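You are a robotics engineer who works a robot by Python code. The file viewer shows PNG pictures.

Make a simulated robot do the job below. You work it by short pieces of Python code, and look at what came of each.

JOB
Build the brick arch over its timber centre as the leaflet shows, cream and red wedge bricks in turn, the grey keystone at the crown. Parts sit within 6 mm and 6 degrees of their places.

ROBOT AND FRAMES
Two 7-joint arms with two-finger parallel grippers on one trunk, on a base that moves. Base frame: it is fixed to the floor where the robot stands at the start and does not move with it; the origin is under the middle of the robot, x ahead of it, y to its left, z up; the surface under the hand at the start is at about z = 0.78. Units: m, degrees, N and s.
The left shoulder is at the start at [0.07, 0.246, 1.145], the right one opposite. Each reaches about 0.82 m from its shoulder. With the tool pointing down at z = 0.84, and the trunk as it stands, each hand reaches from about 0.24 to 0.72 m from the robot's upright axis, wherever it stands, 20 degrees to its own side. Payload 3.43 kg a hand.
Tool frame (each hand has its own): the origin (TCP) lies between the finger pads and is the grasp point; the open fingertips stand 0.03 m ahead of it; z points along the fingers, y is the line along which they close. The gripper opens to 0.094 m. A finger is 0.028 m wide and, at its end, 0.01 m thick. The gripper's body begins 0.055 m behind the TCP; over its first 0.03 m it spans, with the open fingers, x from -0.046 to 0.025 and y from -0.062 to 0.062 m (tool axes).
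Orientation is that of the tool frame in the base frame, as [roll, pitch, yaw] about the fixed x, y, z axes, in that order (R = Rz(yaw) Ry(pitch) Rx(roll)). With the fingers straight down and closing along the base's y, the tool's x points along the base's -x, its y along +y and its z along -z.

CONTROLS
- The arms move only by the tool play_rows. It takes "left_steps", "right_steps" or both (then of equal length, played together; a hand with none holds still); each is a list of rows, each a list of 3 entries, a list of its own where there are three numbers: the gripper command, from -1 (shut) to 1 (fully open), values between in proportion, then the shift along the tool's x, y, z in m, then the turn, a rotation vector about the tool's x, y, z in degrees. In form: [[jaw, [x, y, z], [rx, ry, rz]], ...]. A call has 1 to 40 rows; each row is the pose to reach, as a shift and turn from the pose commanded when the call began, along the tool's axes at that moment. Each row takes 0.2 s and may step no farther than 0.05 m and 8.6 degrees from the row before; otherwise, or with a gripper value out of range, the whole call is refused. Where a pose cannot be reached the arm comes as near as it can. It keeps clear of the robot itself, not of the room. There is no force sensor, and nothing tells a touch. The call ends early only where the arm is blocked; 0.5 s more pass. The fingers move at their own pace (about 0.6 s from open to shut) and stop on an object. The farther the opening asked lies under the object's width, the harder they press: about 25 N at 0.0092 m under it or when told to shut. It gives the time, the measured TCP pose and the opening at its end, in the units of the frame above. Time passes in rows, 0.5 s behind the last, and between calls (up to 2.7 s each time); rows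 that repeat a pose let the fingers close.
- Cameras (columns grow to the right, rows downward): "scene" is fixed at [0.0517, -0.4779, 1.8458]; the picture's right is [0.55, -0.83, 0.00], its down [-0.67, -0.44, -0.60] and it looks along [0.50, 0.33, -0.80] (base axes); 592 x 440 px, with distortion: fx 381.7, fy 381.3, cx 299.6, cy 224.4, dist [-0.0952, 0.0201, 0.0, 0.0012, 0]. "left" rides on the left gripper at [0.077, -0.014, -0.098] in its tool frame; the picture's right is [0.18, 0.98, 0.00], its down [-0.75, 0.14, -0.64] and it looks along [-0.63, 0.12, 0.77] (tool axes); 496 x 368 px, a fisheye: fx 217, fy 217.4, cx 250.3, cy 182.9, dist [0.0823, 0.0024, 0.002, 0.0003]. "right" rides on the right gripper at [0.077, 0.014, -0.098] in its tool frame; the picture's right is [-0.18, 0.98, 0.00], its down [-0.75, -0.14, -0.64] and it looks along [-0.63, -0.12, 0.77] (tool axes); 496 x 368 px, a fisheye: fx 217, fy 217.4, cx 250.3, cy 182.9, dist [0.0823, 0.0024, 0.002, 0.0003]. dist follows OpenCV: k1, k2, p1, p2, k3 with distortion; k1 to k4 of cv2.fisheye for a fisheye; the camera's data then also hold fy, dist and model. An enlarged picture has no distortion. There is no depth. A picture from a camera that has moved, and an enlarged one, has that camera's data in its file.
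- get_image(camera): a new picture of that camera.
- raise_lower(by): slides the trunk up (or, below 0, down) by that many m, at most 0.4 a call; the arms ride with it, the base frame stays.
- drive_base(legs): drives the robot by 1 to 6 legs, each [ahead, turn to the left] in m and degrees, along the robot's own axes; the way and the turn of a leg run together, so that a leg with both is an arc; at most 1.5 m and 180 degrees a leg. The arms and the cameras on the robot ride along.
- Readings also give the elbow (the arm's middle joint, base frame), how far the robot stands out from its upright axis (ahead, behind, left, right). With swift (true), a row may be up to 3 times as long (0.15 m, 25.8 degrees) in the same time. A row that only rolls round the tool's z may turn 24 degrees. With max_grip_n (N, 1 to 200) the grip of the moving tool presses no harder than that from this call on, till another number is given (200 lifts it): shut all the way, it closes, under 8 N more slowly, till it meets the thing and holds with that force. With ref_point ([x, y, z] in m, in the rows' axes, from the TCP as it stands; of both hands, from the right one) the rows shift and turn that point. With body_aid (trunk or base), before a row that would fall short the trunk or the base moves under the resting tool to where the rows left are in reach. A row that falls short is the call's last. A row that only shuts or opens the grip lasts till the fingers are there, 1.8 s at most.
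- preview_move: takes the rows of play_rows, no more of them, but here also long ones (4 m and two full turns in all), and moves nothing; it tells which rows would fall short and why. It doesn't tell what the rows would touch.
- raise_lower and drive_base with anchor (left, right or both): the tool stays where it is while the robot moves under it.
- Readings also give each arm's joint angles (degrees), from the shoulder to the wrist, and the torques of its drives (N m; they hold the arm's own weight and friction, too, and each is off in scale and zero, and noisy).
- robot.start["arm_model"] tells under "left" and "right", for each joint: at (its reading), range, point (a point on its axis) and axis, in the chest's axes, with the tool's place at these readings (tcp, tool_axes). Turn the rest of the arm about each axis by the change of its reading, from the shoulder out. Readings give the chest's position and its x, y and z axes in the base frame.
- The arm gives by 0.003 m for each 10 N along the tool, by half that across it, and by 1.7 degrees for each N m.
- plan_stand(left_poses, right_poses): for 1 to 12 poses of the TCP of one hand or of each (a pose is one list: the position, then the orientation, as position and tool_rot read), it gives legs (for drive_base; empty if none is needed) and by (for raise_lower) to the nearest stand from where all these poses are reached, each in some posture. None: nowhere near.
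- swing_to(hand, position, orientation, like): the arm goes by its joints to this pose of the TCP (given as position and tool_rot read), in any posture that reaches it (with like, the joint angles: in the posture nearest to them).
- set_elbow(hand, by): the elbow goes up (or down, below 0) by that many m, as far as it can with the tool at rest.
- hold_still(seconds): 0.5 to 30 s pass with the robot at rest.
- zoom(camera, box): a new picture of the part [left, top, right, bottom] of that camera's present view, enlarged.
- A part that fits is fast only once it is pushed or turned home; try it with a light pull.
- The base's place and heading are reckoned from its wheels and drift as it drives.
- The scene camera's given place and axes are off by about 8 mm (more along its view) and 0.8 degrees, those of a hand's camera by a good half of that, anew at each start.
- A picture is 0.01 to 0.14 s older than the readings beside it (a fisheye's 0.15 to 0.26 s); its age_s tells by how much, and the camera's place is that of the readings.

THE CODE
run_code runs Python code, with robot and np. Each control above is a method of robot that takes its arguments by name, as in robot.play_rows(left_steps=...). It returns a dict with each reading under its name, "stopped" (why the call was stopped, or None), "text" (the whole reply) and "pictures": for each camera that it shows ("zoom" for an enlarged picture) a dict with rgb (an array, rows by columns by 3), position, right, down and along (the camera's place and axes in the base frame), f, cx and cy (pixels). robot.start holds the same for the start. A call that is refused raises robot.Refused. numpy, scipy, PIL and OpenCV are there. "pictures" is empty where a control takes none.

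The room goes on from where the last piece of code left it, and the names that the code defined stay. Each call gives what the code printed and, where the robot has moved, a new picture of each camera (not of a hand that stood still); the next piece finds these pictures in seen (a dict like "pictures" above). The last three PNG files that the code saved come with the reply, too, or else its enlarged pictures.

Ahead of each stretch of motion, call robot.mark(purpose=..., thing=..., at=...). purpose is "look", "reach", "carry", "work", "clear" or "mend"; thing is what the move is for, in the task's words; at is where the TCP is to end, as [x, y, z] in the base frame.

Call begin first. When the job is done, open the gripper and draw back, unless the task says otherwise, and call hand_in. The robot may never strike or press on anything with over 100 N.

Request:
begin()

```text
The code runs in /workdir/runs/start0.
clock: 0.0
left_position: [0.49, 0.2729, 1.1022]
left_tool_rot: [-180.0, 0.0, -180.0]
left_width: 0.0942
left_joint angles: [164.1, 2.6, -2.4, 100.6, 18.8, -74.7, 18.8]
left_joint torques: [12.25, -0.38, 0.47, -5.68, 0.09, 0.06, 0.0]
left_elbow: [0.1792, 0.2621, 1.4185]
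right_position: [0.5793, -0.1784, 1.0886]
right_tool_rot: [179.9, 0.0, 180.0]
right_width: 0.094
right_joint angles: [144.9, -1.0, 10.1, 75.4, 18.5, -82.9, 34.5]
right_joint torques: [13.2, 1.41, 0.63, -11.34, 0.11, 0.09, 0.09]
right_elbow: [0.2604, -0.2354, 1.3624]
trunk travel left (down, up): [-0.725, 0.115]
robot x, y, heading: [0.001, -0.0062, 0.0]
stands out: [0.638, 0.272, 0.335, 0.309]
chest position: [0.0004, -0.0008, 1.1451]
chest axes: [[1.0, 0.0, -0.0002], [0.0, 1.0, 0.0], [0.0002, 0.0, 1.0]]
at 0 s; pictures: scene, right, left
```

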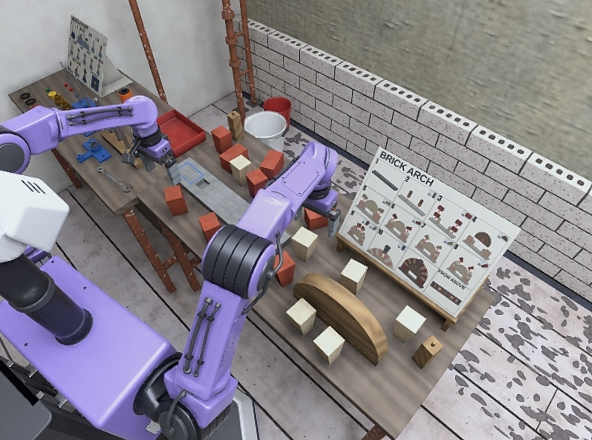

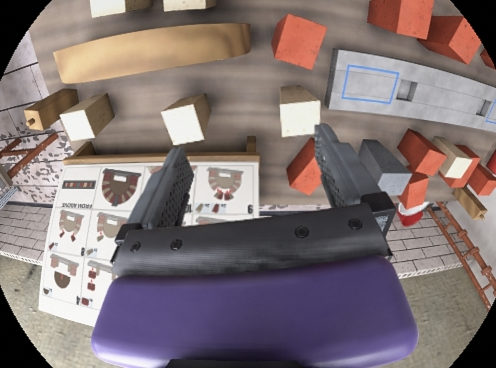

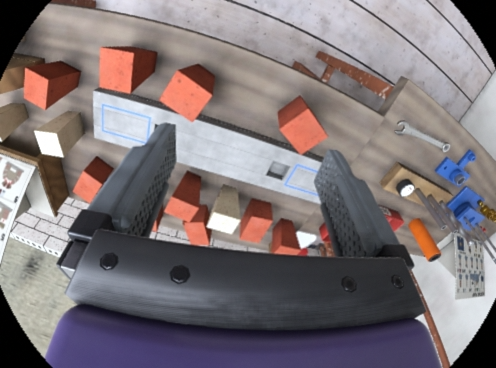

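```python
from PIL import Image
import cv2
print(robot.start.keys())
print(robot.start['arm_model'])
for k,v in robot.start['pictures'].items():
    print(k,{a:(b if a!='rgb' else b.shape) for a,b in v.items()})
z=robot.zoom(camera='scene',box=[335,140,525,320])
print(z['text'])
```

```text
dict_keys(['stopped', 'text', 'clock', 'left_position', 'left_tool_rot', 'left_width', 'left_joint angles', 'left_joint torques', 'left_elbow', 'right_position', 'right_tool_rot', 'right_width', 'right_joint angles', 'right_joint torques', 'right_elbow', 'trunk travel left (down, up)', 'robot x, y, heading', 'stands out', 'chest position', 'chest axes', 'pictures', 'arm_model'])
{'left': {'at': [164.08, 2.63, -2.4, 100.58, 18.79, -74.68, 18.8], 'range': [[-66.0, 170.0], [-23.0, 147.0], [-147.0, 147.0], [2.0, 144.0], [-164.0, 164.0], [-164.0, 164.0], [-172.0, 172.0]], 'point': [[0.0698, 0.177, 0.0001], [0.0698, 0.2462, 0.0001], [0.0936, 0.2502, 0.0835], [0.1776, 0.2608, 0.2701], [0.2865, 0.2658, 0.2487], [0.4897, 0.2733, 0.1469], [0.4898, 0.2733, 0.0919]], 'axis': [[0.0, -1.0, 0.0], [-0.9617, 0.0, 0.2741], [-0.2738, -0.0458, -0.9607], [-0.0528, 0.9981, -0.0326], [-0.8937, -0.0327, 0.4475], [-0.2794, -0.8198, 0.4998], [-0.0009, -0.0001, 1.0]], 'slides': [False, False, False, False, False, False, False], 'tcp': [0.4899, 0.2733, -0.0431], 'tool_axes': [[-1.0, -0.0001, -0.0009], [-0.0001, 1.0, 0.0001], [0.0009, 0.0001, -1.0]]}, 'right': {'at': [144.94, -0.98, 10.1, 75.39, 18.5, -82.86, 34.49], 'range': [[-66.0, 170.0], [-23.0, 147.0], [-147.0, 147.0], [2.0, 144.0], [-164.0, 164.0], [-164.0, 164.0], [-172.0, 172.0]], 'point': [[0.0698, -0.1771, 0.0001], [0.0698, -0.2463, 0.0001], [0.1197, -0.2448, 0.0712], [0.26, -0.2362, 0.2202], [0.3692, -0.2184, 0.2112], [0.5791, -0.1788, 0.1332], [0.5792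, -0.1788, 0.0782]], 'axis': [[0.0, -1.0, 0.0], [0.8186, 0.0, -0.5744], [0.5743, 0.0171, 0.8185], [-0.1532, 0.9844, 0.0869], [0.923, 0.174, -0.3432], [0.4905, -0.7137, -0.5001], [0.0002, -0.0001, -1.0]], 'slides': [False, False, False, False, False, False, False], 'tcp': [0.5792, -0.1788, -0.0568], 'tool_axes': [[-1.0, 0.0, -0.0002], [0.0, 1.0, 0.0], [0.0002, -0.0001, -1.0]]}}
scene {'position': array([ 0.0517, -0.4779,  1.8458]), 'right': array([ 0.5502, -0.835 ,  0.    ]), 'down': array([-0.6657, -0.4387, -0.6036]), 'along': array([ 0.504 ,  0.3321, -0.7973]), 'f': 381.7, 'cx': 299.6, 'cy': 224.4, 'fy': 381.3, 'dist': array([-0.0952,  0.0201,  0.    ,  0.0012,  0.    ]), 'model': 'radial', 'age_s': 0.054, 'rgb': (440, 592, 3)}
right {'position': array([ 0.5026, -0.1636,  1.1861]), 'right': array([ 1.852e-01,  9.827e-01, -6.000e-04]), 'down': array([ 0.754 , -0.1417,  0.6414]), 'along': array([ 0.6302, -0.1193, -0.7672]), 'f': 217.0, 'cx': 250.3, 'cy': 182.9, 'fy': 217.4, 'dist': array([0.0823, 0.0024, 0.002 , 0.0003]), 'model': 'fisheye', 'age_s': 0.209, 'rgb': (368, 496, 3)}
left {'position': array([0.4129, 0.2588, 1.1986]), 'right': array([-0.1847,  0.9828,  0.0016]), 'down': array([0.753 , 0.1405, 0.6428]), 'along': array([ 0.6316,  0.1199, -0.766 ]), 'f': 217.0, 'cx': 250.3, 'cy': 182.9, 'fy': 217.4, 'dist': array([0.0823, 0.0024, 0.002 , 0.0003]), 'model': 'fisheye', 'age_s': 0.232, 'rgb': (368, 496, 3)}
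2.38 times; it has an f, cx and cy of its own
at 0 s; pictures: 002_zoom.png
```

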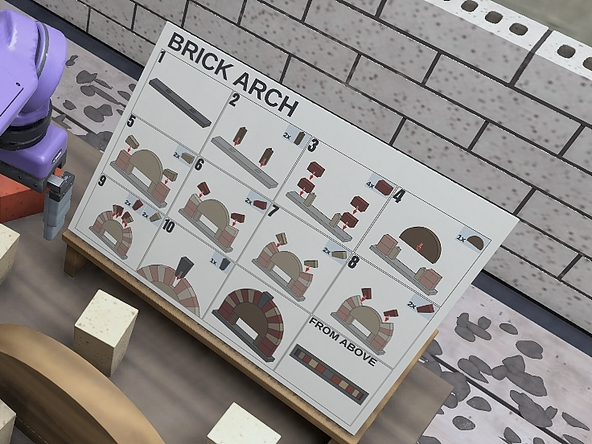

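```python
def zoom(cam,box,name=None,scale=1):
    z=robot.zoom(camera=cam,box=box)
    p=z['pictures']['zoom']
    if name:
        im=Image.fromarray(p['rgb'])
        if scale!=1: im=im.resize((int(im.width*scale),int(im.height*scale)),Image.LANCZOS)
        im.save(name)
    return p
zA=zoom('scene',[360,150,460,225],'a.png',2)
zB=zoom('scene',[410,180,510,255],'b.png',2)
zC=zoom('scene',[340,190,440,265],'c.png',2)
print({a:(b if a!='rgb' else b.shape) for a,b in zA.items()})
```

```text
{'position': array([ 0.0517, -0.4779,  1.8458]), 'right': array([ 0.5502, -0.835 ,  0.    ]), 'down': array([-0.6657, -0.4387, -0.6036]), 'along': array([ 0.504 ,  0.3321, -0.7973]), 'f': 2195.9, 'cx': -348.1, 'cy': 438.5, 'age_s': 0.054, 'rgb': (444, 592, 3)}
at 0 s; pictures: a.png, b.png, c.png
```

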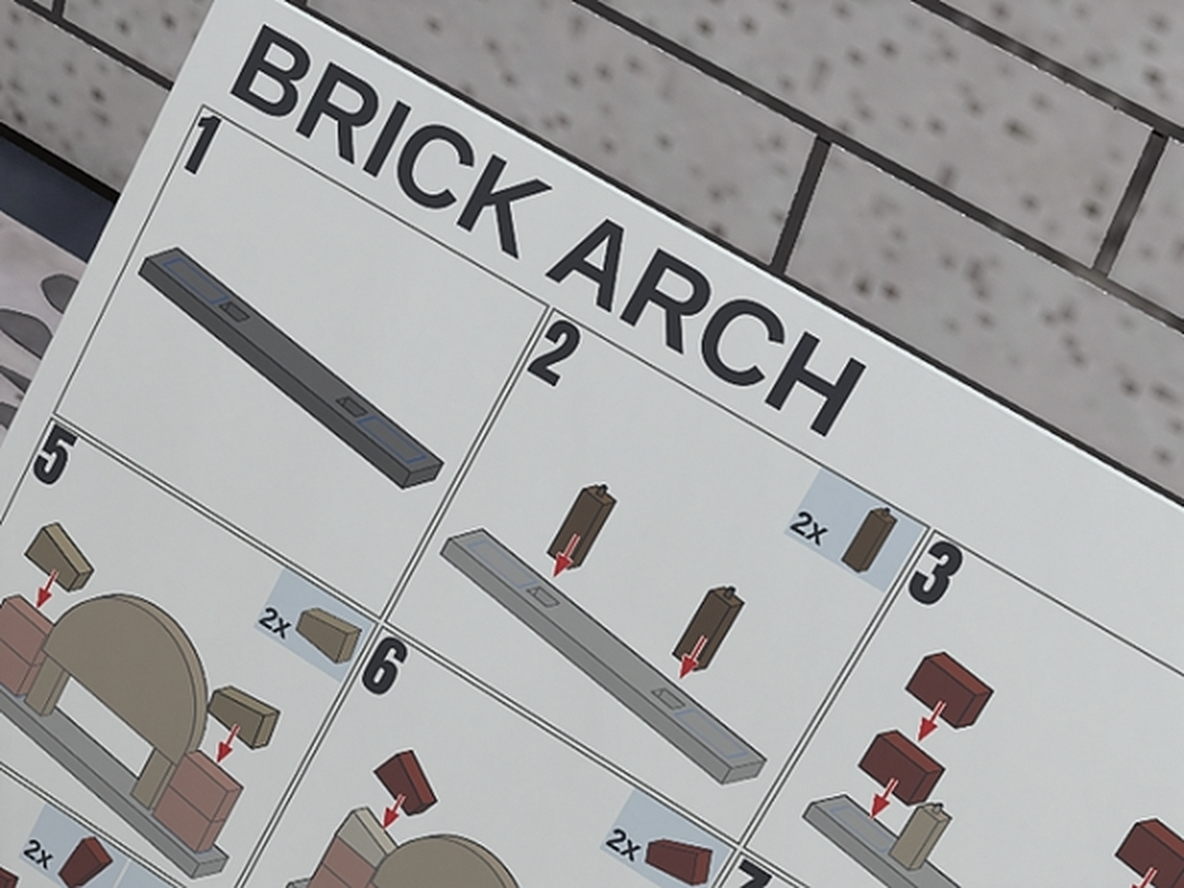

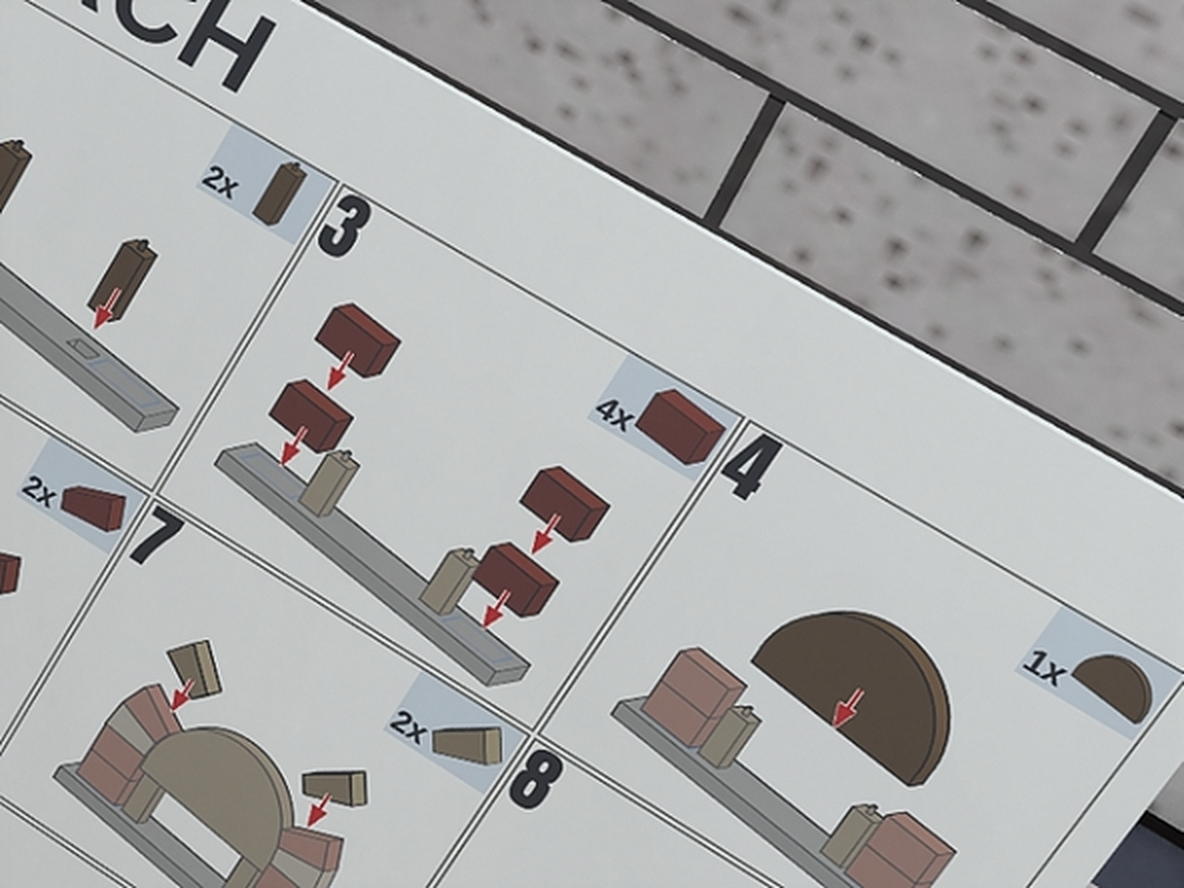

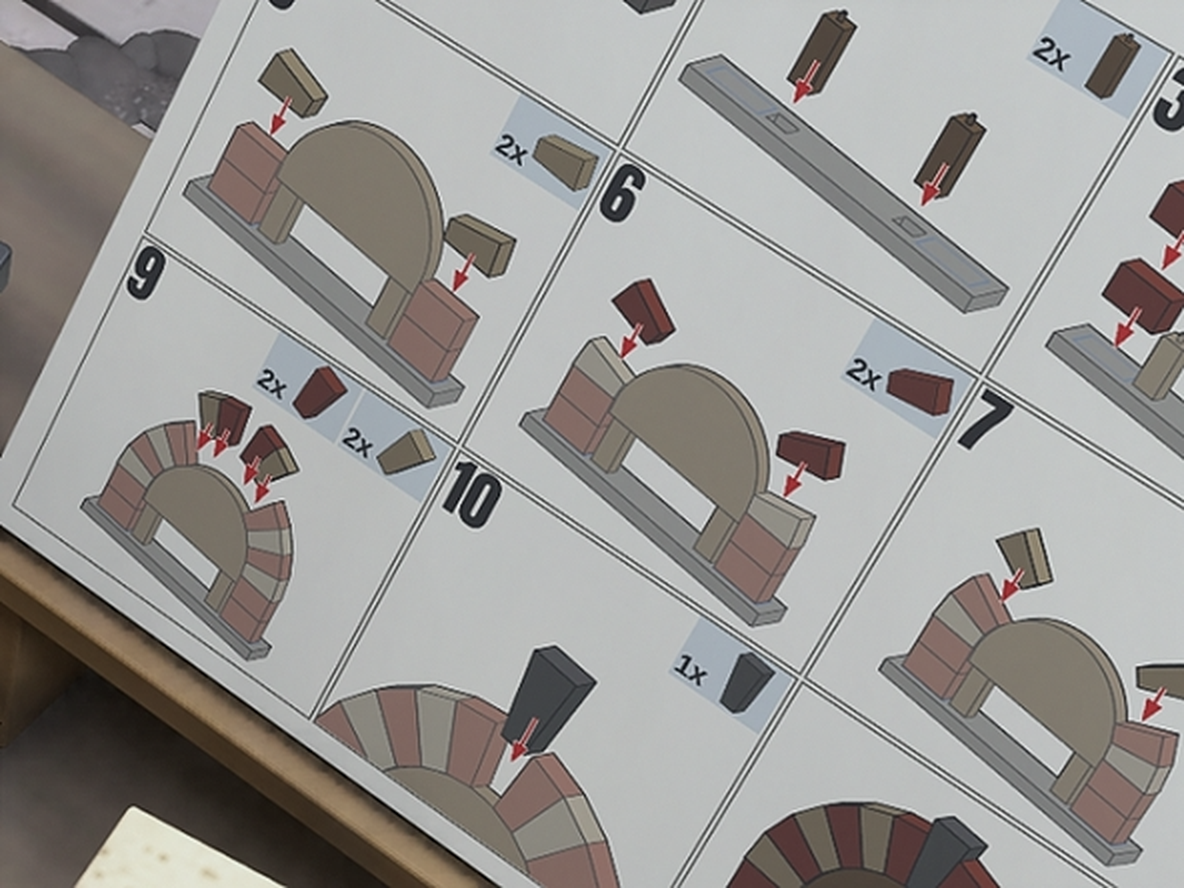

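```python
zA=zoom('scene',[385,235,485,310],'a.png',2)
zB=zoom('scene',[160,100,320,220],'b.png',2)
zC=zoom('scene',[270,220,460,380],'c.png',2)
```

```text
at 0 s; pictures: a.png, b.png, c.png
```

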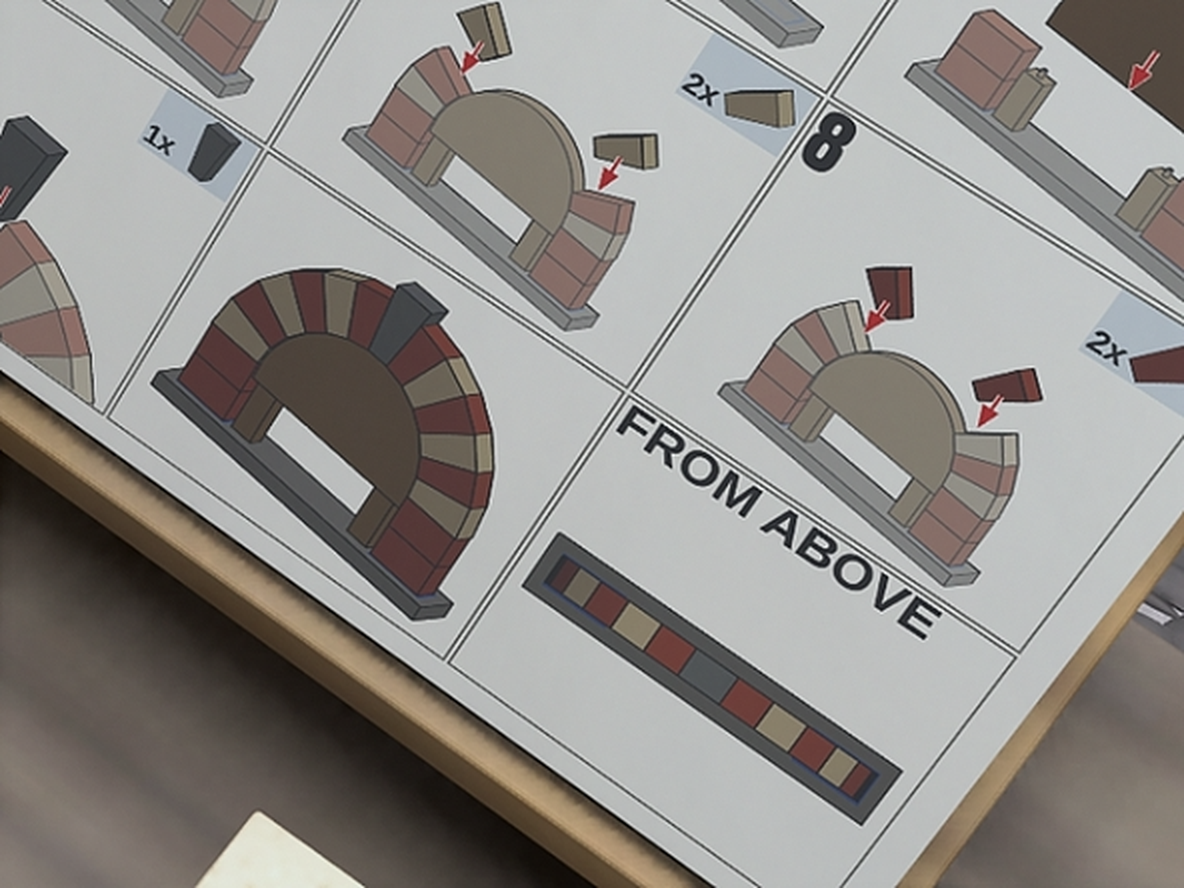

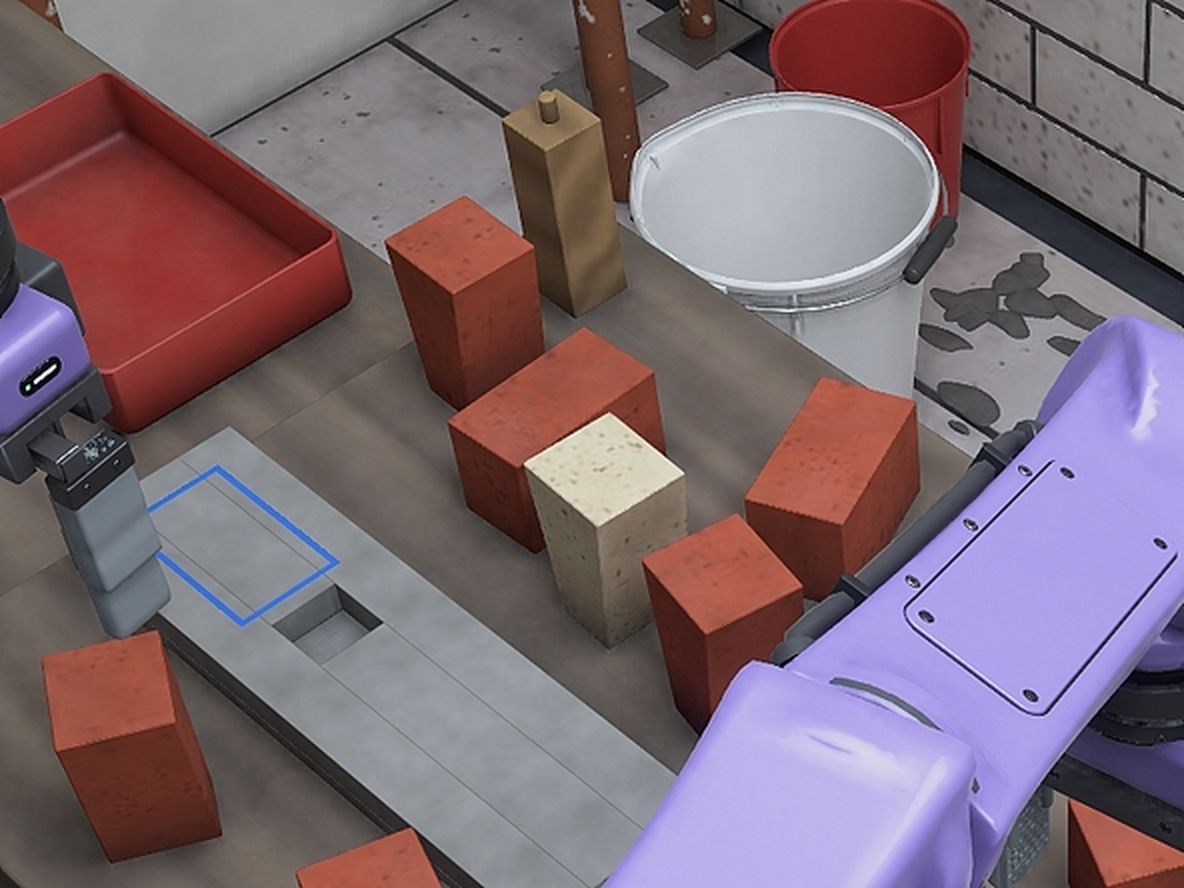

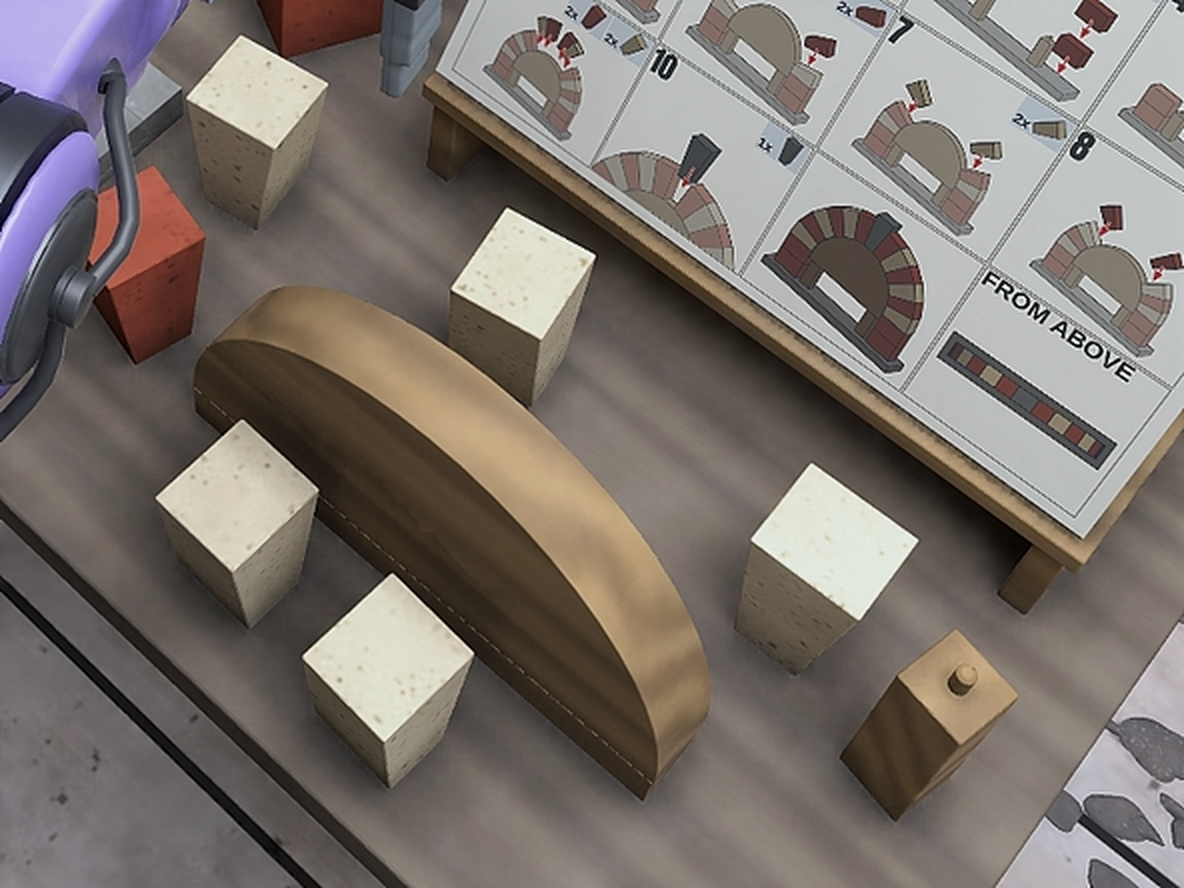

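```python
zR1=zoom('right',[250,0,496,183],'a.png',2)
zR2=zoom('right',[0,0,246,183],'b.png',2)
zR3=zoom('right',[270,100,496,250],'c.png',2)
for z in (zR1,zR2,zR3): print({a:(b if a!='rgb' else b.shape) for a,b in z.items()})
```

```text
{'position': array([ 0.5026, -0.1636,  1.1861]), 'right': array([ 1.852e-01,  9.827e-01, -6.000e-04]), 'down': array([ 0.754 , -0.1417,  0.6414]), 'along': array([ 0.6302, -0.1193, -0.7672]), 'f': 231.1, 'cx': 0.2, 'cy': 495.4, 'age_s': 0.209, 'rgb': (496, 496, 3)}
{'position': array([ 0.5026, -0.1636,  1.1861]), 'right': array([ 1.852e-01,  9.827e-01, -6.000e-04]), 'down': array([ 0.754 , -0.1417,  0.6414]), 'along': array([ 0.6302, -0.1193, -0.7672]), 'f': 231.2, 'cx': 495.7, 'cy': 495.7, 'age_s': 0.209, 'rgb': (496, 496, 3)}
{'position': array([ 0.5026, -0.1636,  1.1861]), 'right': array([ 1.852e-01,  9.827e-01, -6.000e-04]), 'down': array([ 0.754 , -0.1417,  0.6414]), 'along': array([ 0.6302, -0.1193, -0.7672]), 'f': 292.9, 'cx': -26.8, 'cy': 266.0, 'age_s': 0.209, 'rgb': (496, 496, 3)}
at 0 s; pictures: a.png, b.png, c.png
```

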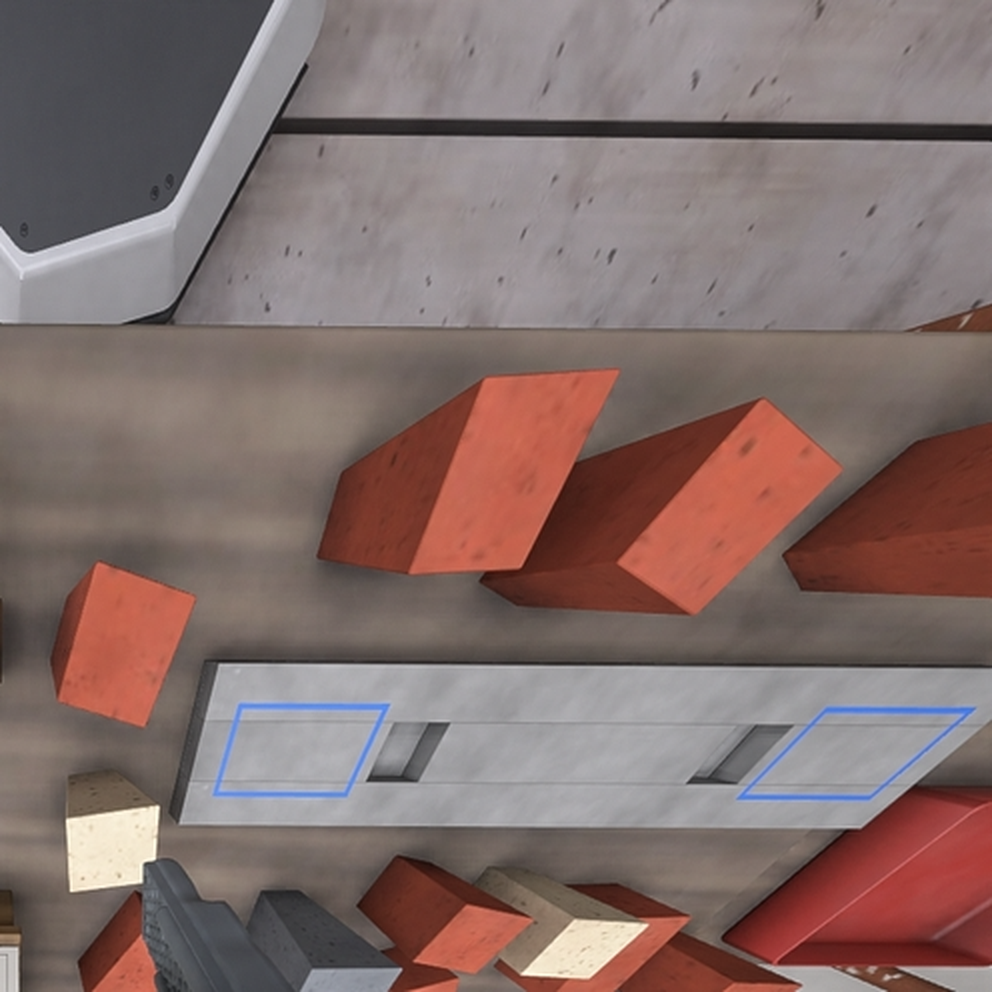

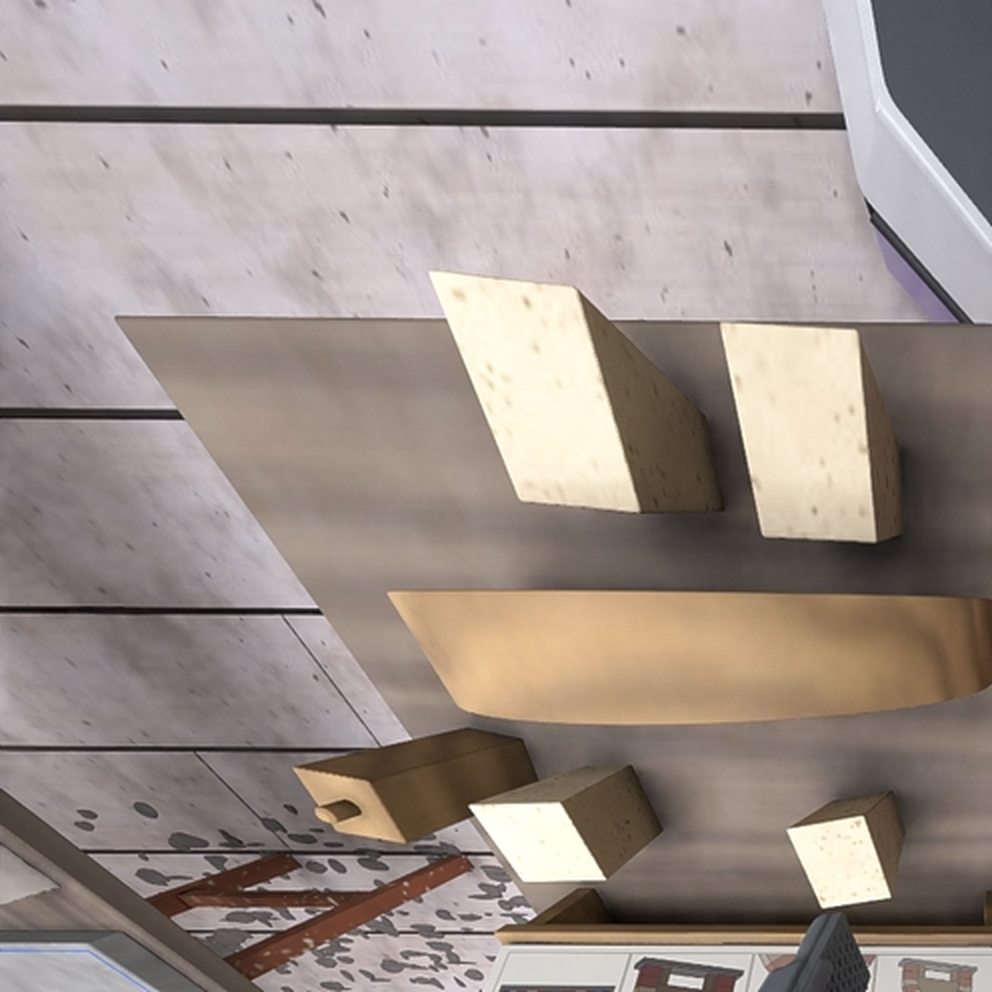

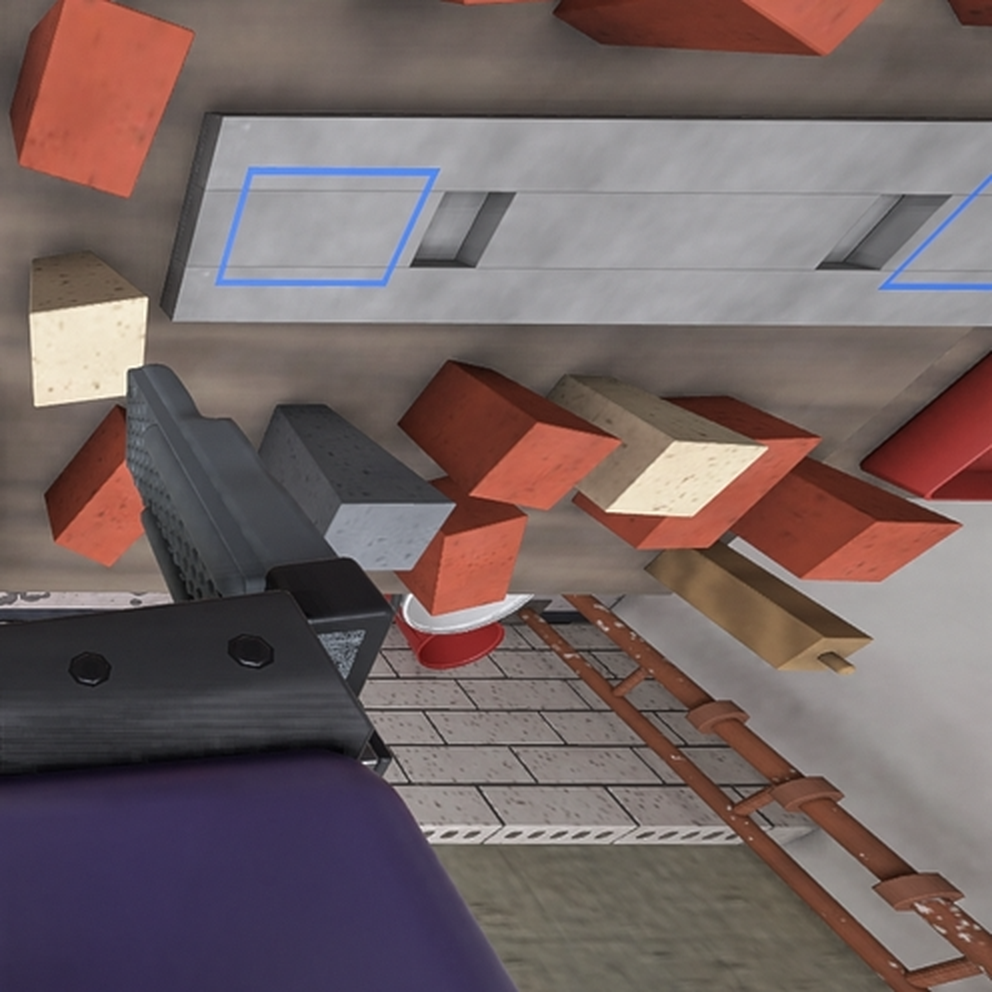

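```python
zL1=zoom('left',[0,20,230,190],'a.png',2)
zL2=zoom('left',[140,130,340,280],'b.png',2)
zL3=zoom('left',[180,60,380,210],'c.png',2)
for z in (zL1,zL2,zL3): print({a:(b if a!='rgb' else b.shape) for a,b in z.items()})
```

```text
{'position': array([0.4129, 0.2588, 1.1986]), 'right': array([-0.1847,  0.9828,  0.0016]), 'down': array([0.753 , 0.1405, 0.6428]), 'along': array([ 0.6316,  0.1199, -0.766 ]), 'f': 226.0, 'cx': 484.6, 'cy': 484.6, 'age_s': 0.232, 'rgb': (496, 496, 3)}
{'position': array([0.4129, 0.2588, 1.1986]), 'right': array([-0.1847,  0.9828,  0.0016]), 'down': array([0.753 , 0.1405, 0.6428]), 'along': array([ 0.6316,  0.1199, -0.766 ]), 'f': 481.0, 'cx': 276.3, 'cy': 189.9, 'age_s': 0.232, 'rgb': (496, 496, 3)}
{'position': array([0.4129, 0.2588, 1.1986]), 'right': array([-0.1847,  0.9828,  0.0016]), 'down': array([0.753 , 0.1405, 0.6428]), 'along': array([ 0.6316,  0.1199, -0.766 ]), 'f': 457.0, 'cx': 165.8, 'cy': 372.3, 'age_s': 0.232, 'rgb': (496, 496, 3)}
at 0 s; pictures: a.png, b.png, c.png
```

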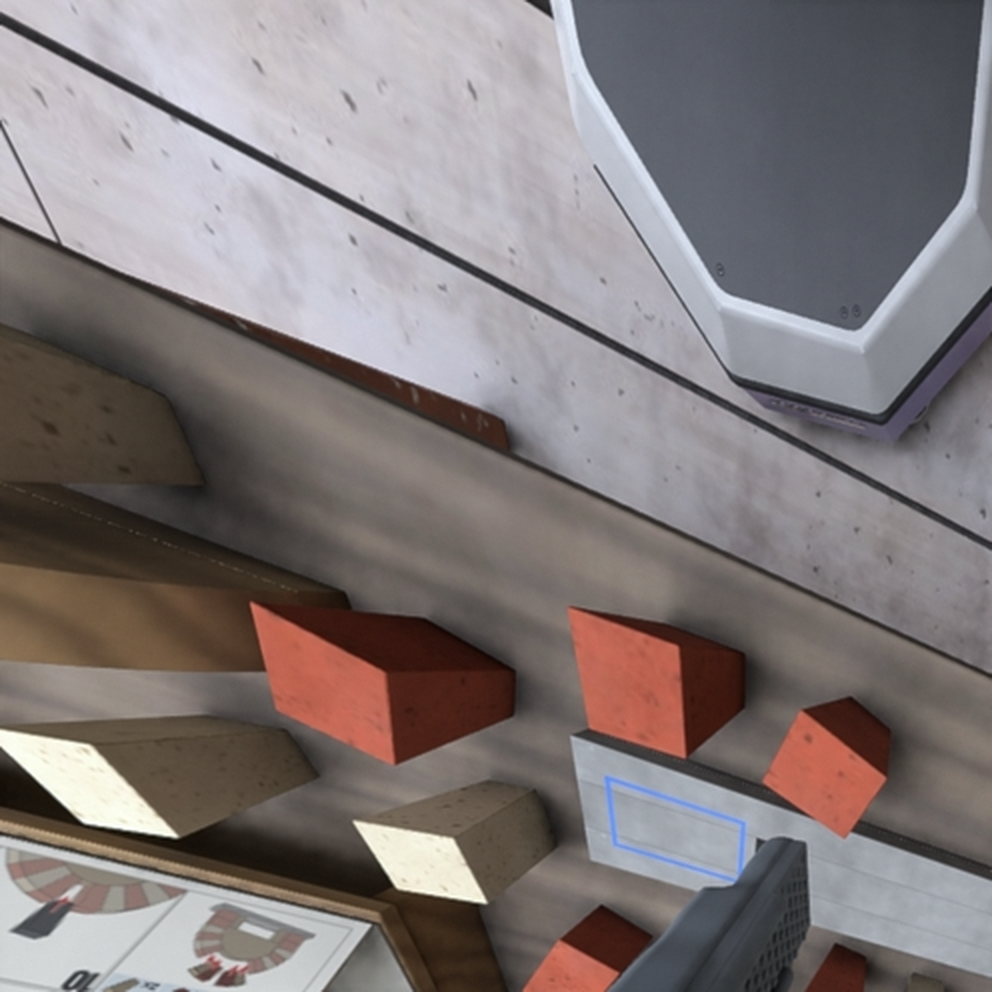

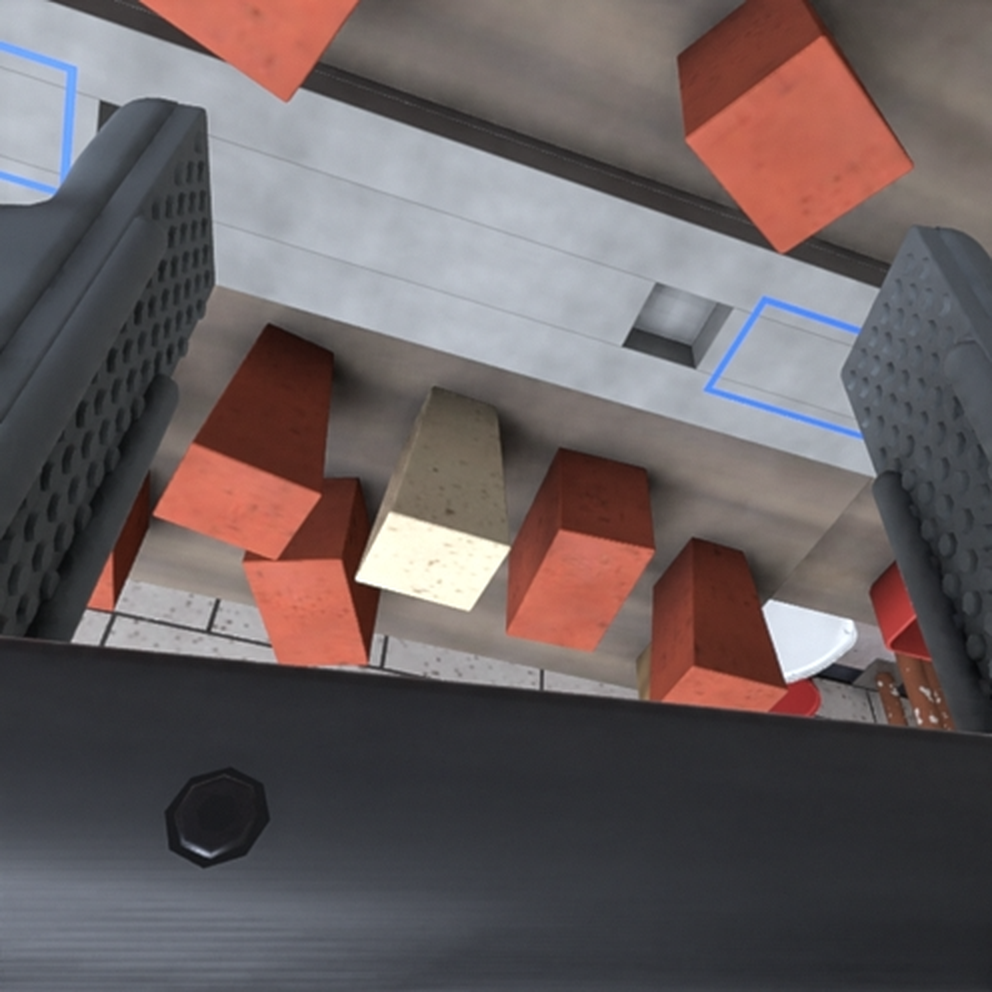

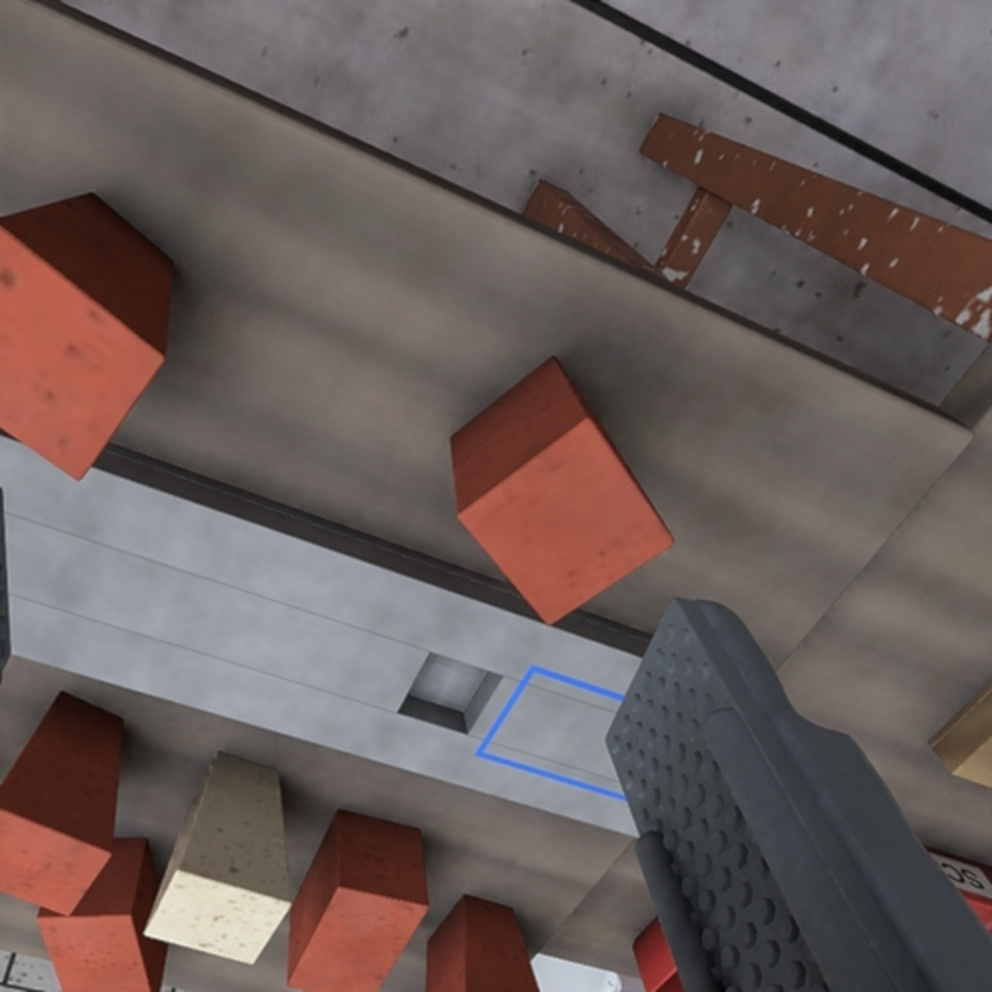

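```python
import os, pickle
from scipy.spatial.transform import Rotation as Rot
from scipy.optimize import least_squares
np.set_printoptions(precision=4,suppress=True,linewidth=160)
CAL={'scene':np.zeros(6),'left':np.zeros(6),'right':np.zeros(6)}
def mkview(cam,box):
    p=dict(robot.zoom(camera=cam,box=[float(b) for b in box])['pictures']['zoom']); p['cam']=cam; p['box']=box
    return p
def campose(v,cal=None):
    c=(cal or CAL)[v['cam']]
    R=np.stack([v['right'],v['down'],v['along']],1)
    U,_,Vt=np.linalg.svd(R); R=U@Vt
    return R@Rot.from_rotvec(c[3:]).as_matrix(), v['position']+R@c[:3]
def proj(v,P,cal=None):
    R,p=campose(v,cal); Q=(np.atleast_2d(P)-p)@R
    return np.stack([v['f']*Q[:,0]/Q[:,2]+v['cx'],v['f']*Q[:,1]/Q[:,2]+v['cy']],1)
def ray(v,uv,s=2,cal=None):
    R,p=campose(v,cal); u=(np.array(uv,float)+.5)/s-.5
    d=R@np.array([(u[0]-v['cx'])/v['f'],(u[1]-v['cy'])/v['f'],1]); return p,d/np.linalg.norm(d)
def onz(v,uv,z,s=2):
    p,d=ray(v,uv,s); return p+d*(z-p[2])/d[2]
def tri(obs,s=2):
    A=np.zeros((3,3));b=np.zeros(3);rs=[ray(v,uv,s) for v,uv in obs]
    for p,d in rs:
        M=np.eye(3)-np.outer(d,d);A+=M;b+=M@p
    X=np.linalg.solve(A,b)
    return X,np.array([np.linalg.norm(np.cross(X-p,d)) for p,d in rs])
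for v,c in ((zB,'scene'),(zC,'scene'),(zR1,'right'),(zR2,'right'),(zR3,'right'),(zL1,'left'),(zL2,'left'),(zL3,'left')): v['cam']=c
sB,sC=zB,zC
pts={
'holeL_a':[(sB,(334,585)),(zL2,(697,368)),(zR3,(882,270))],
'holeL_b':[(sB,(383,624)),(zL2,(622,346)),(zR3,(816,269))],
'holeL_d':[(sB,(272,625)),(zL2,(733,307)),(zR3,(952,195))],
'blueL_a':[(sB,(337,562)),(zL2,(709,389)),(zR3,(884,287))],
'blueL_b':[(sB,(243,624)),(zL2,(765,299)),(zR1,(828,710))],
'blueL_c':[(sB,(218,467)),(zR1,(872,799))],
'cw_a':[(sB,(597,528)),(zL2,(388,511)),(zR3,(677,440))],
'cw_b':[(sB,(523,465)),(zL2,(510,548)),(zR3,(767,448))],
'cw_c':[(sB,(610,413)),(zL2,(472,610)),(zR3,(692,517))],
'cw_d':[(sB,(686,475)),(zL2,(355,580)),(zR3,(605,511))],
'cw_bot':[(sB,(609,648)),(zL2,(434,387)),(zR3,(565,376))],
'c2_a':[(sC,(272,150)),(zL1,(354,821)),(zR3,(29,316))],
'c2_b':[(sC,(187,100)),(zL1,(455,838)),(zR3,(148,297))],
'c2_d':[(sC,(327,85)),(zL1,(387,887)),(zR3,(34,406))],
'post_top':[(sB,(546,96)),(zR3,(850,668))],
'post2_top':[(sC,(964,673)),(zR2,(322,815))],
'ctr_a':[(sC,(645,799)),(zR2,(388,592))],
'blueR':[(zL1,(609,778)),(zR3,(250,171))],
'blueR2':[(zL1,(616,845)),(zR3,(220,283))],
'blueR3':[(zL1,(744,823)),(zR3,(436,172))],
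'plateR':[(zL1,(571,737)),(zR3,(222,116))],
'plateR2':[(zL1,(591,860)),(zR3,(175,320))],
}
for k,o in pts.items():
    X,e=tri(o); print(k,X,e*1000)
```

```text
holeL_a [0.7139 0.3954 0.7944] [13.3981  7.4467  6.1498]
holeL_b [0.705  0.3523 0.7965] [12.9848  7.5353  5.6782]
holeL_d [0.6743 0.4042 0.792 ] [12.2571  6.6441  5.6545]
blueL_a [0.7268 0.4056 0.7945] [12.8583  7.5247  5.6259]
blueL_b [0.6669 0.4187 0.7919] [12.5736  6.345   6.2502]
blueL_c [0.7459 0.5143 0.7889] [10.1858 10.1858]
cw_a [0.7638 0.2435 0.8756] [12.0569  8.9666  5.5805]
cw_b [0.7821 0.306  0.8729] [13.4609  9.7804  6.5835]
cw_c [0.8348 0.2927 0.8741] [12.5871  9.8782  6.4999]
cw_d [0.8176 0.2298 0.8761] [11.8588 10.0969  5.7529]
cw_bot [0.7712 0.2577 0.7733] [12.422   7.5826  5.684 ]
c2_a [ 0.6111 -0.1434  0.8833] [10.1729  5.3379  5.0824]
c2_b [ 0.6138 -0.0832  0.8811] [9.612  5.0326 4.7411]
c2_d [ 0.6613 -0.1465  0.8891] [8.9407 5.6611 3.5225]
post_top [0.9845 0.4521 0.9057] [8.6848 8.6848]
post2_top [ 0.5218 -0.5794  0.9026] [1.6096 1.6096]
ctr_a [ 0.4224 -0.4876  0.8403] [14.531 14.531]
blueR [ 0.5853 -0.0106  0.8117] [1.2652 1.2652]
blueR2 [ 0.6439 -0.021   0.8144] [0.1071 0.1071]
blueR3 [0.6058 0.0922 0.8083] [1.023 1.023]
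plateR [ 0.5568 -0.0288  0.813 ] [1.0382 1.0382]
plateR2 [ 0.6622 -0.0468  0.8159] [0.7775 0.7775]
at 0 s; pictures: none, as the robot has not moved
```

```python
pts.pop('ctr_a')
names=list(pts)
X0=np.array([tri(pts[k])[0] for k in names])
def unpack(x):
    return {'scene':x[:6],'left':x[6:12],'right':x[12:18]},x[18:].reshape(-1,3)
plate_pts=[i for i,k in enumerate(names) if k[:4] in('hole','blue','plat')]
top_pts=[i for i,k in enumerate(names) if k[:3] in('cw_','c2_') and k!='cw_bot']
def res(x):
    cal,X=unpack(x); r=[]
    for k,P in zip(names,X):
        for v,uv in pts[k]:
            r+=list((proj(v,P,cal)[0]-((np.array(uv)+.5)/2-.5))/0.7)
    r+=list(cal['scene']/np.array([.005,.005,.008,.009,.009,.009]))
    for c in('left','right'): r+=list(cal[c]/np.array([.003,.003,.004,.005,.005,.005]))
    r+=list((X[plate_pts,2]-X[plate_pts,2].mean())/.0003)
    r+=list((X[top_pts,2]-X[top_pts,2].mean())/.0003)
    return np.array(r)
s=least_squares(res,np.r_[np.zeros(18),X0.ravel()],loss='soft_l1')
cal,X=unpack(s.x); print(cal, s.cost, len(s.fun))
for k,P in zip(names,X): print(k,P,[np.round(proj(v,P,cal)[0]-((np.array(uv)+.5)/2-.5),1) for v,uv in pts[k]])
```

```text
{'scene': array([ 0.0017, -0.0013,  0.0013,  0.0083, -0.0008,  0.0089]), 'left': array([ 0.0003, -0.0014,  0.0059,  0.0044, -0.    ,  0.0061]), 'right': array([-0.0003,  0.0008, -0.0137,  0.0001,  0.003 , -0.0033])} 23.917126217565375 146
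holeL_a [0.7055 0.3891 0.8129] [array([ 0.1, -0.3]), array([-0.2,  0.1]), array([ 0.1, -0.4])]
holeL_b [0.6979 0.3485 0.813 ] [array([ 0.2, -0.2]), array([ 0.1, -0.2]), array([-0. , -0.1])]
holeL_d [0.6658 0.396  0.8129] [array([0.2, 0.3]), array([-0.1,  0.2]), array([0.5, 0.2])]
blueL_a [0.7183 0.3991 0.8129] [array([-0.4,  0.2]), array([-0.3,  0.3]), array([0., 0.])]
blueL_b [0.6583 0.4099 0.813 ] [array([-0.3, -0.1]), array([0.1, 0.1]), array([-0.4, -0.2])]
blueL_c [0.7382 0.5029 0.813 ] [array([-0.4, -0.1]), array([-0.5, -0.1])]
cw_a [0.7611 0.2463 0.8829] [array([0.1, 0.3]), array([ 1. , -0.3]), array([-0.4,  0.2])]
cw_b [0.7777 0.3062 0.8827] [array([ 1. , -0.3]), array([-0. , -0.4]), array([ 0.5, -0.1])]
cw_c [0.8312 0.2939 0.8826] [array([-0.1, -0. ]), array([-0.4,  0.3]), array([ 0.2, -0.1])]
cw_d [0.8156 0.2327 0.8827] [array([-0.1, -0. ]), array([ 0. , -0.4]), array([-0. ,  0.4])]
cw_bot [0.7665 0.259  0.7843] [array([0.2, 0.2]), array([0.1, 0.4]), array([ 0.1, -0.3])]
c2_a [ 0.6121 -0.139   0.8826] [array([ 0.8, -0.7]), array([-0.4, -0. ]), array([ 0.6, -0.5])]
c2_b [ 0.614  -0.0776  0.8826] [array([-0.8, -0.6]), array([-0.8,  0.2]), array([-0.2,  0. ])]
c2_d [ 0.6657 -0.142   0.8829] [array([0.2, 0.6]), array([4.3, 0.2]), array([-0.3, -0.3])]
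post_top [0.9873 0.4576 0.917 ] [array([-0.5,  0.2]), array([-0.2,  0.9])]
post2_top [ 0.5169 -0.5716  0.9192] [array([-0.2,  0.2]), array([-0. ,  0.5])]
blueR [ 0.58   -0.0042  0.8129] [array([-0.4,  0.1]), array([0.2, 0. ])]
blueR2 [ 0.6396 -0.0148  0.813 ] [array([ 0.5, -0.1]), array([-0.4, -0.1])]
blueR3 [0.5992 0.0985 0.813 ] [array([0.2, 0.1]), array([-0.2, -0.1])]
plateR [ 0.5513 -0.0224  0.8129] [array([-0.3, -0.9]), array([0.5, 0.6])]
plateR2 [ 0.6586 -0.0411  0.813 ] [array([ 0.6, -0.2]), array([-0.4,  0. ])]
at 0 s; pictures: none, as the robot has not moved
```

```python
CAL.update({k:v.copy() for k,v in cal.items()})
ZT=0.783
def show(name,v,uvs,z):
    P=np.array([onz(v,uv,z) for uv in uvs])
    d=np.roll(P,-1,0)-P
    print(name,'c',((P[0]+P[2])/2)[:2],'sides',np.round(np.linalg.norm(d,axis=1),4),'dirs',np.round(np.degrees(np.arctan2(d[:,1],d[:,0])),1))
    return P
show('R1',zL3,[(585,416),(675,541),(551,625),(458,516)],.883)
show('R2',zR1,[(763,397),(843,466),(696,615),(618,565)],.883)
show('R3',zR1,[(484,378),(620,369),(523,568),(411,574)],.883)
show('R4',zR1,[(98,561),(196,598),(146,727),(59,701)],.883)
show('R5',sB,[(643,560),(738,513),(803,588),(707,635)],.883)
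show('R6',sB,[(385,243),(464,196),(534,248),(454,294)],.883)
show('C1',sB,[(597,528),(523,465),(610,413),(686,475)],.883)
show('C2',sC,[(272,150),(187,100),(241,35),(327,85)],.883)
show('C3',sC,[(450,287),(507,207),(596,257),(540,340)],.883)
show('C4',sC,[(750,540),(811,463),(919,540),(859,621)],.883)
show('C5',sC,[(156,499),(240,420),(319,492),(234,573)],.883)
show('C6',sC,[(302,657),(392,574),(474,654),(385,742)],.883)
print('P1',tri([(sB,(447,422)),(zL2,(654,548)),(zR3,(821,438))]))
show('P1',sB,[(447,422),(583,326),(655,374),(520,472)],.843)
show('P2',sB,[(745,502),(822,378),(917,402),(842,524)],.843)
show('T1',sB,[(502,122),(559,90),(601,121),(545,153)],.903)
show('T2',sC,[(898,677),(957,629),(1019,696),(960,744)],.903)
print('key',tri([(zR3,(341,504)),(zR1,(315,968))]))
for z in (.89,.90,.91): print([onz(zR3,uv,z) for uv in [(341,504),(455,504),(411,570)]])
print('table near edge',onz(zR2,(116,316),ZT),onz(zR1,(900,331),ZT),onz(zL3,(972,435),ZT))
print('table far edge',onz(zR3,(0,594),ZT),onz(zR3,(640,594),ZT))
print('centre',onz(sC,(645,799),ZT),onz(sC,(196,412),ZT),onz(sC,(695,735),ZT))
zs=zoom('scene',[150,90,350,300],'a.png',2)
zs=zoom('left',[40,120,200,260],'b.png',2)
zs=zoom('scene',[280,180,360,260],'c.png',1.5)
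```

```text
R1 c [0.5515 0.3743] sides [0.0628 0.0547 0.0624 0.0542] dirs [  52.2  -37.7 -128.3  142.8]
R2 c [0.5255 0.1833] sides [0.0604 0.0549 0.0608 0.0553] dirs [  60.6  -27.5 -119.   152. ]
R3 c [0.4935 0.0739] sides [0.0551 0.0613 0.0549 0.0613] dirs [ 82.   -6.8 -98.1 173.4]
R4 c [ 0.526  -0.0995] sides [0.0544 0.0605 0.0548 0.0614] dirs [  64.6  -23.8 -114.5  155.8]
R5 c [0.7694 0.1748] sides [0.0552 0.0629 0.0543 0.0617] dirs [ -20.8 -113.1  158.    67.7]
R6 c [0.8923 0.4465] sides [0.0554 0.0629 0.0543 0.0609] dirs [ -10.4 -102.8  167.5   78.2]
C1 c [0.7961 0.27  ] sides [0.0619 0.0558 0.063  0.0559] dirs [  75.7  -13.5 -104.3  165.4]
C2 c [ 0.6403 -0.1093] sides [0.0598 0.0564 0.0617 0.0557] dirs [ 87.3  -0.7 -93.4 177.4]
C3 c [ 0.617  -0.2957] sides [0.0616 0.056  0.0618 0.0558] dirs [ -1.5 -92.2 178.4  87.6]
C4 c [ 0.5645 -0.4974] sides [0.0556 0.0621 0.0557 0.0621] dirs [ -9.1 -98.9 170.8  81.1]
C5 c [ 0.424  -0.2362] sides [0.0608 0.0563 0.0604 0.0553] dirs [ -11.2 -102.2  167.8   78.1]
C6 c [ 0.3941 -0.3412] sides [0.0612 0.0548 0.0611 0.0554] dirs [ -14.4 -104.1  166.2   76. ]
P1 (array([0.8072, 0.39  , 0.8469]), array([0.001 , 0.0008, 0.0005]))
P1 c [0.8557 0.3595] sides [0.101  0.0587 0.1001 0.0584] dirs [ -7.1 -99.7 172.8  81.2]
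P2 c [0.9033 0.2077] sides [0.1023 0.0556 0.0998 0.0539] dirs [  12.6  -77.6 -168.4  105.1]
T1 c [0.9854 0.4541] sides [0.0409 0.039  0.04   0.0389] dirs [ -11.7 -104.3  168.3   77. ]
T2 c [ 0.5178 -0.5734] sides [0.0396 0.0386 0.0388 0.038 ] dirs [ -21.7 -112.8  157.5   68.4]
key (array([ 0.4945, -0.1624,  1.1971]), array([0., 0.]))
[array([0.7696, 0.0499, 0.89  ]), array([0.7831, 0.1234, 0.89  ]), array([0.8421, 0.1141, 0.89  ])]
[array([0.7607, 0.043 , 0.9   ]), array([0.7737, 0.1141, 0.9   ]), array([0.8307, 0.1051, 0.9   ])]
[array([0.7517, 0.0361, 0.91  ]), array([0.7643, 0.1048, 0.91  ]), array([0.8194, 0.0961, 0.91  ])]
table near edge [ 0.2964 -0.5942  0.783 ] [0.471 0.328 0.783] [0.518 0.578 0.783]
table far edge [ 0.9242 -0.187   0.783 ] [1.0407 0.4482 0.783 ]
centre [ 0.4359 -0.4736  0.783 ] [ 0.4925 -0.1633  0.783 ] [ 0.4791 -0.481   0.783 ]
at 0 s; pictures: a.png, b.png, c.png
```

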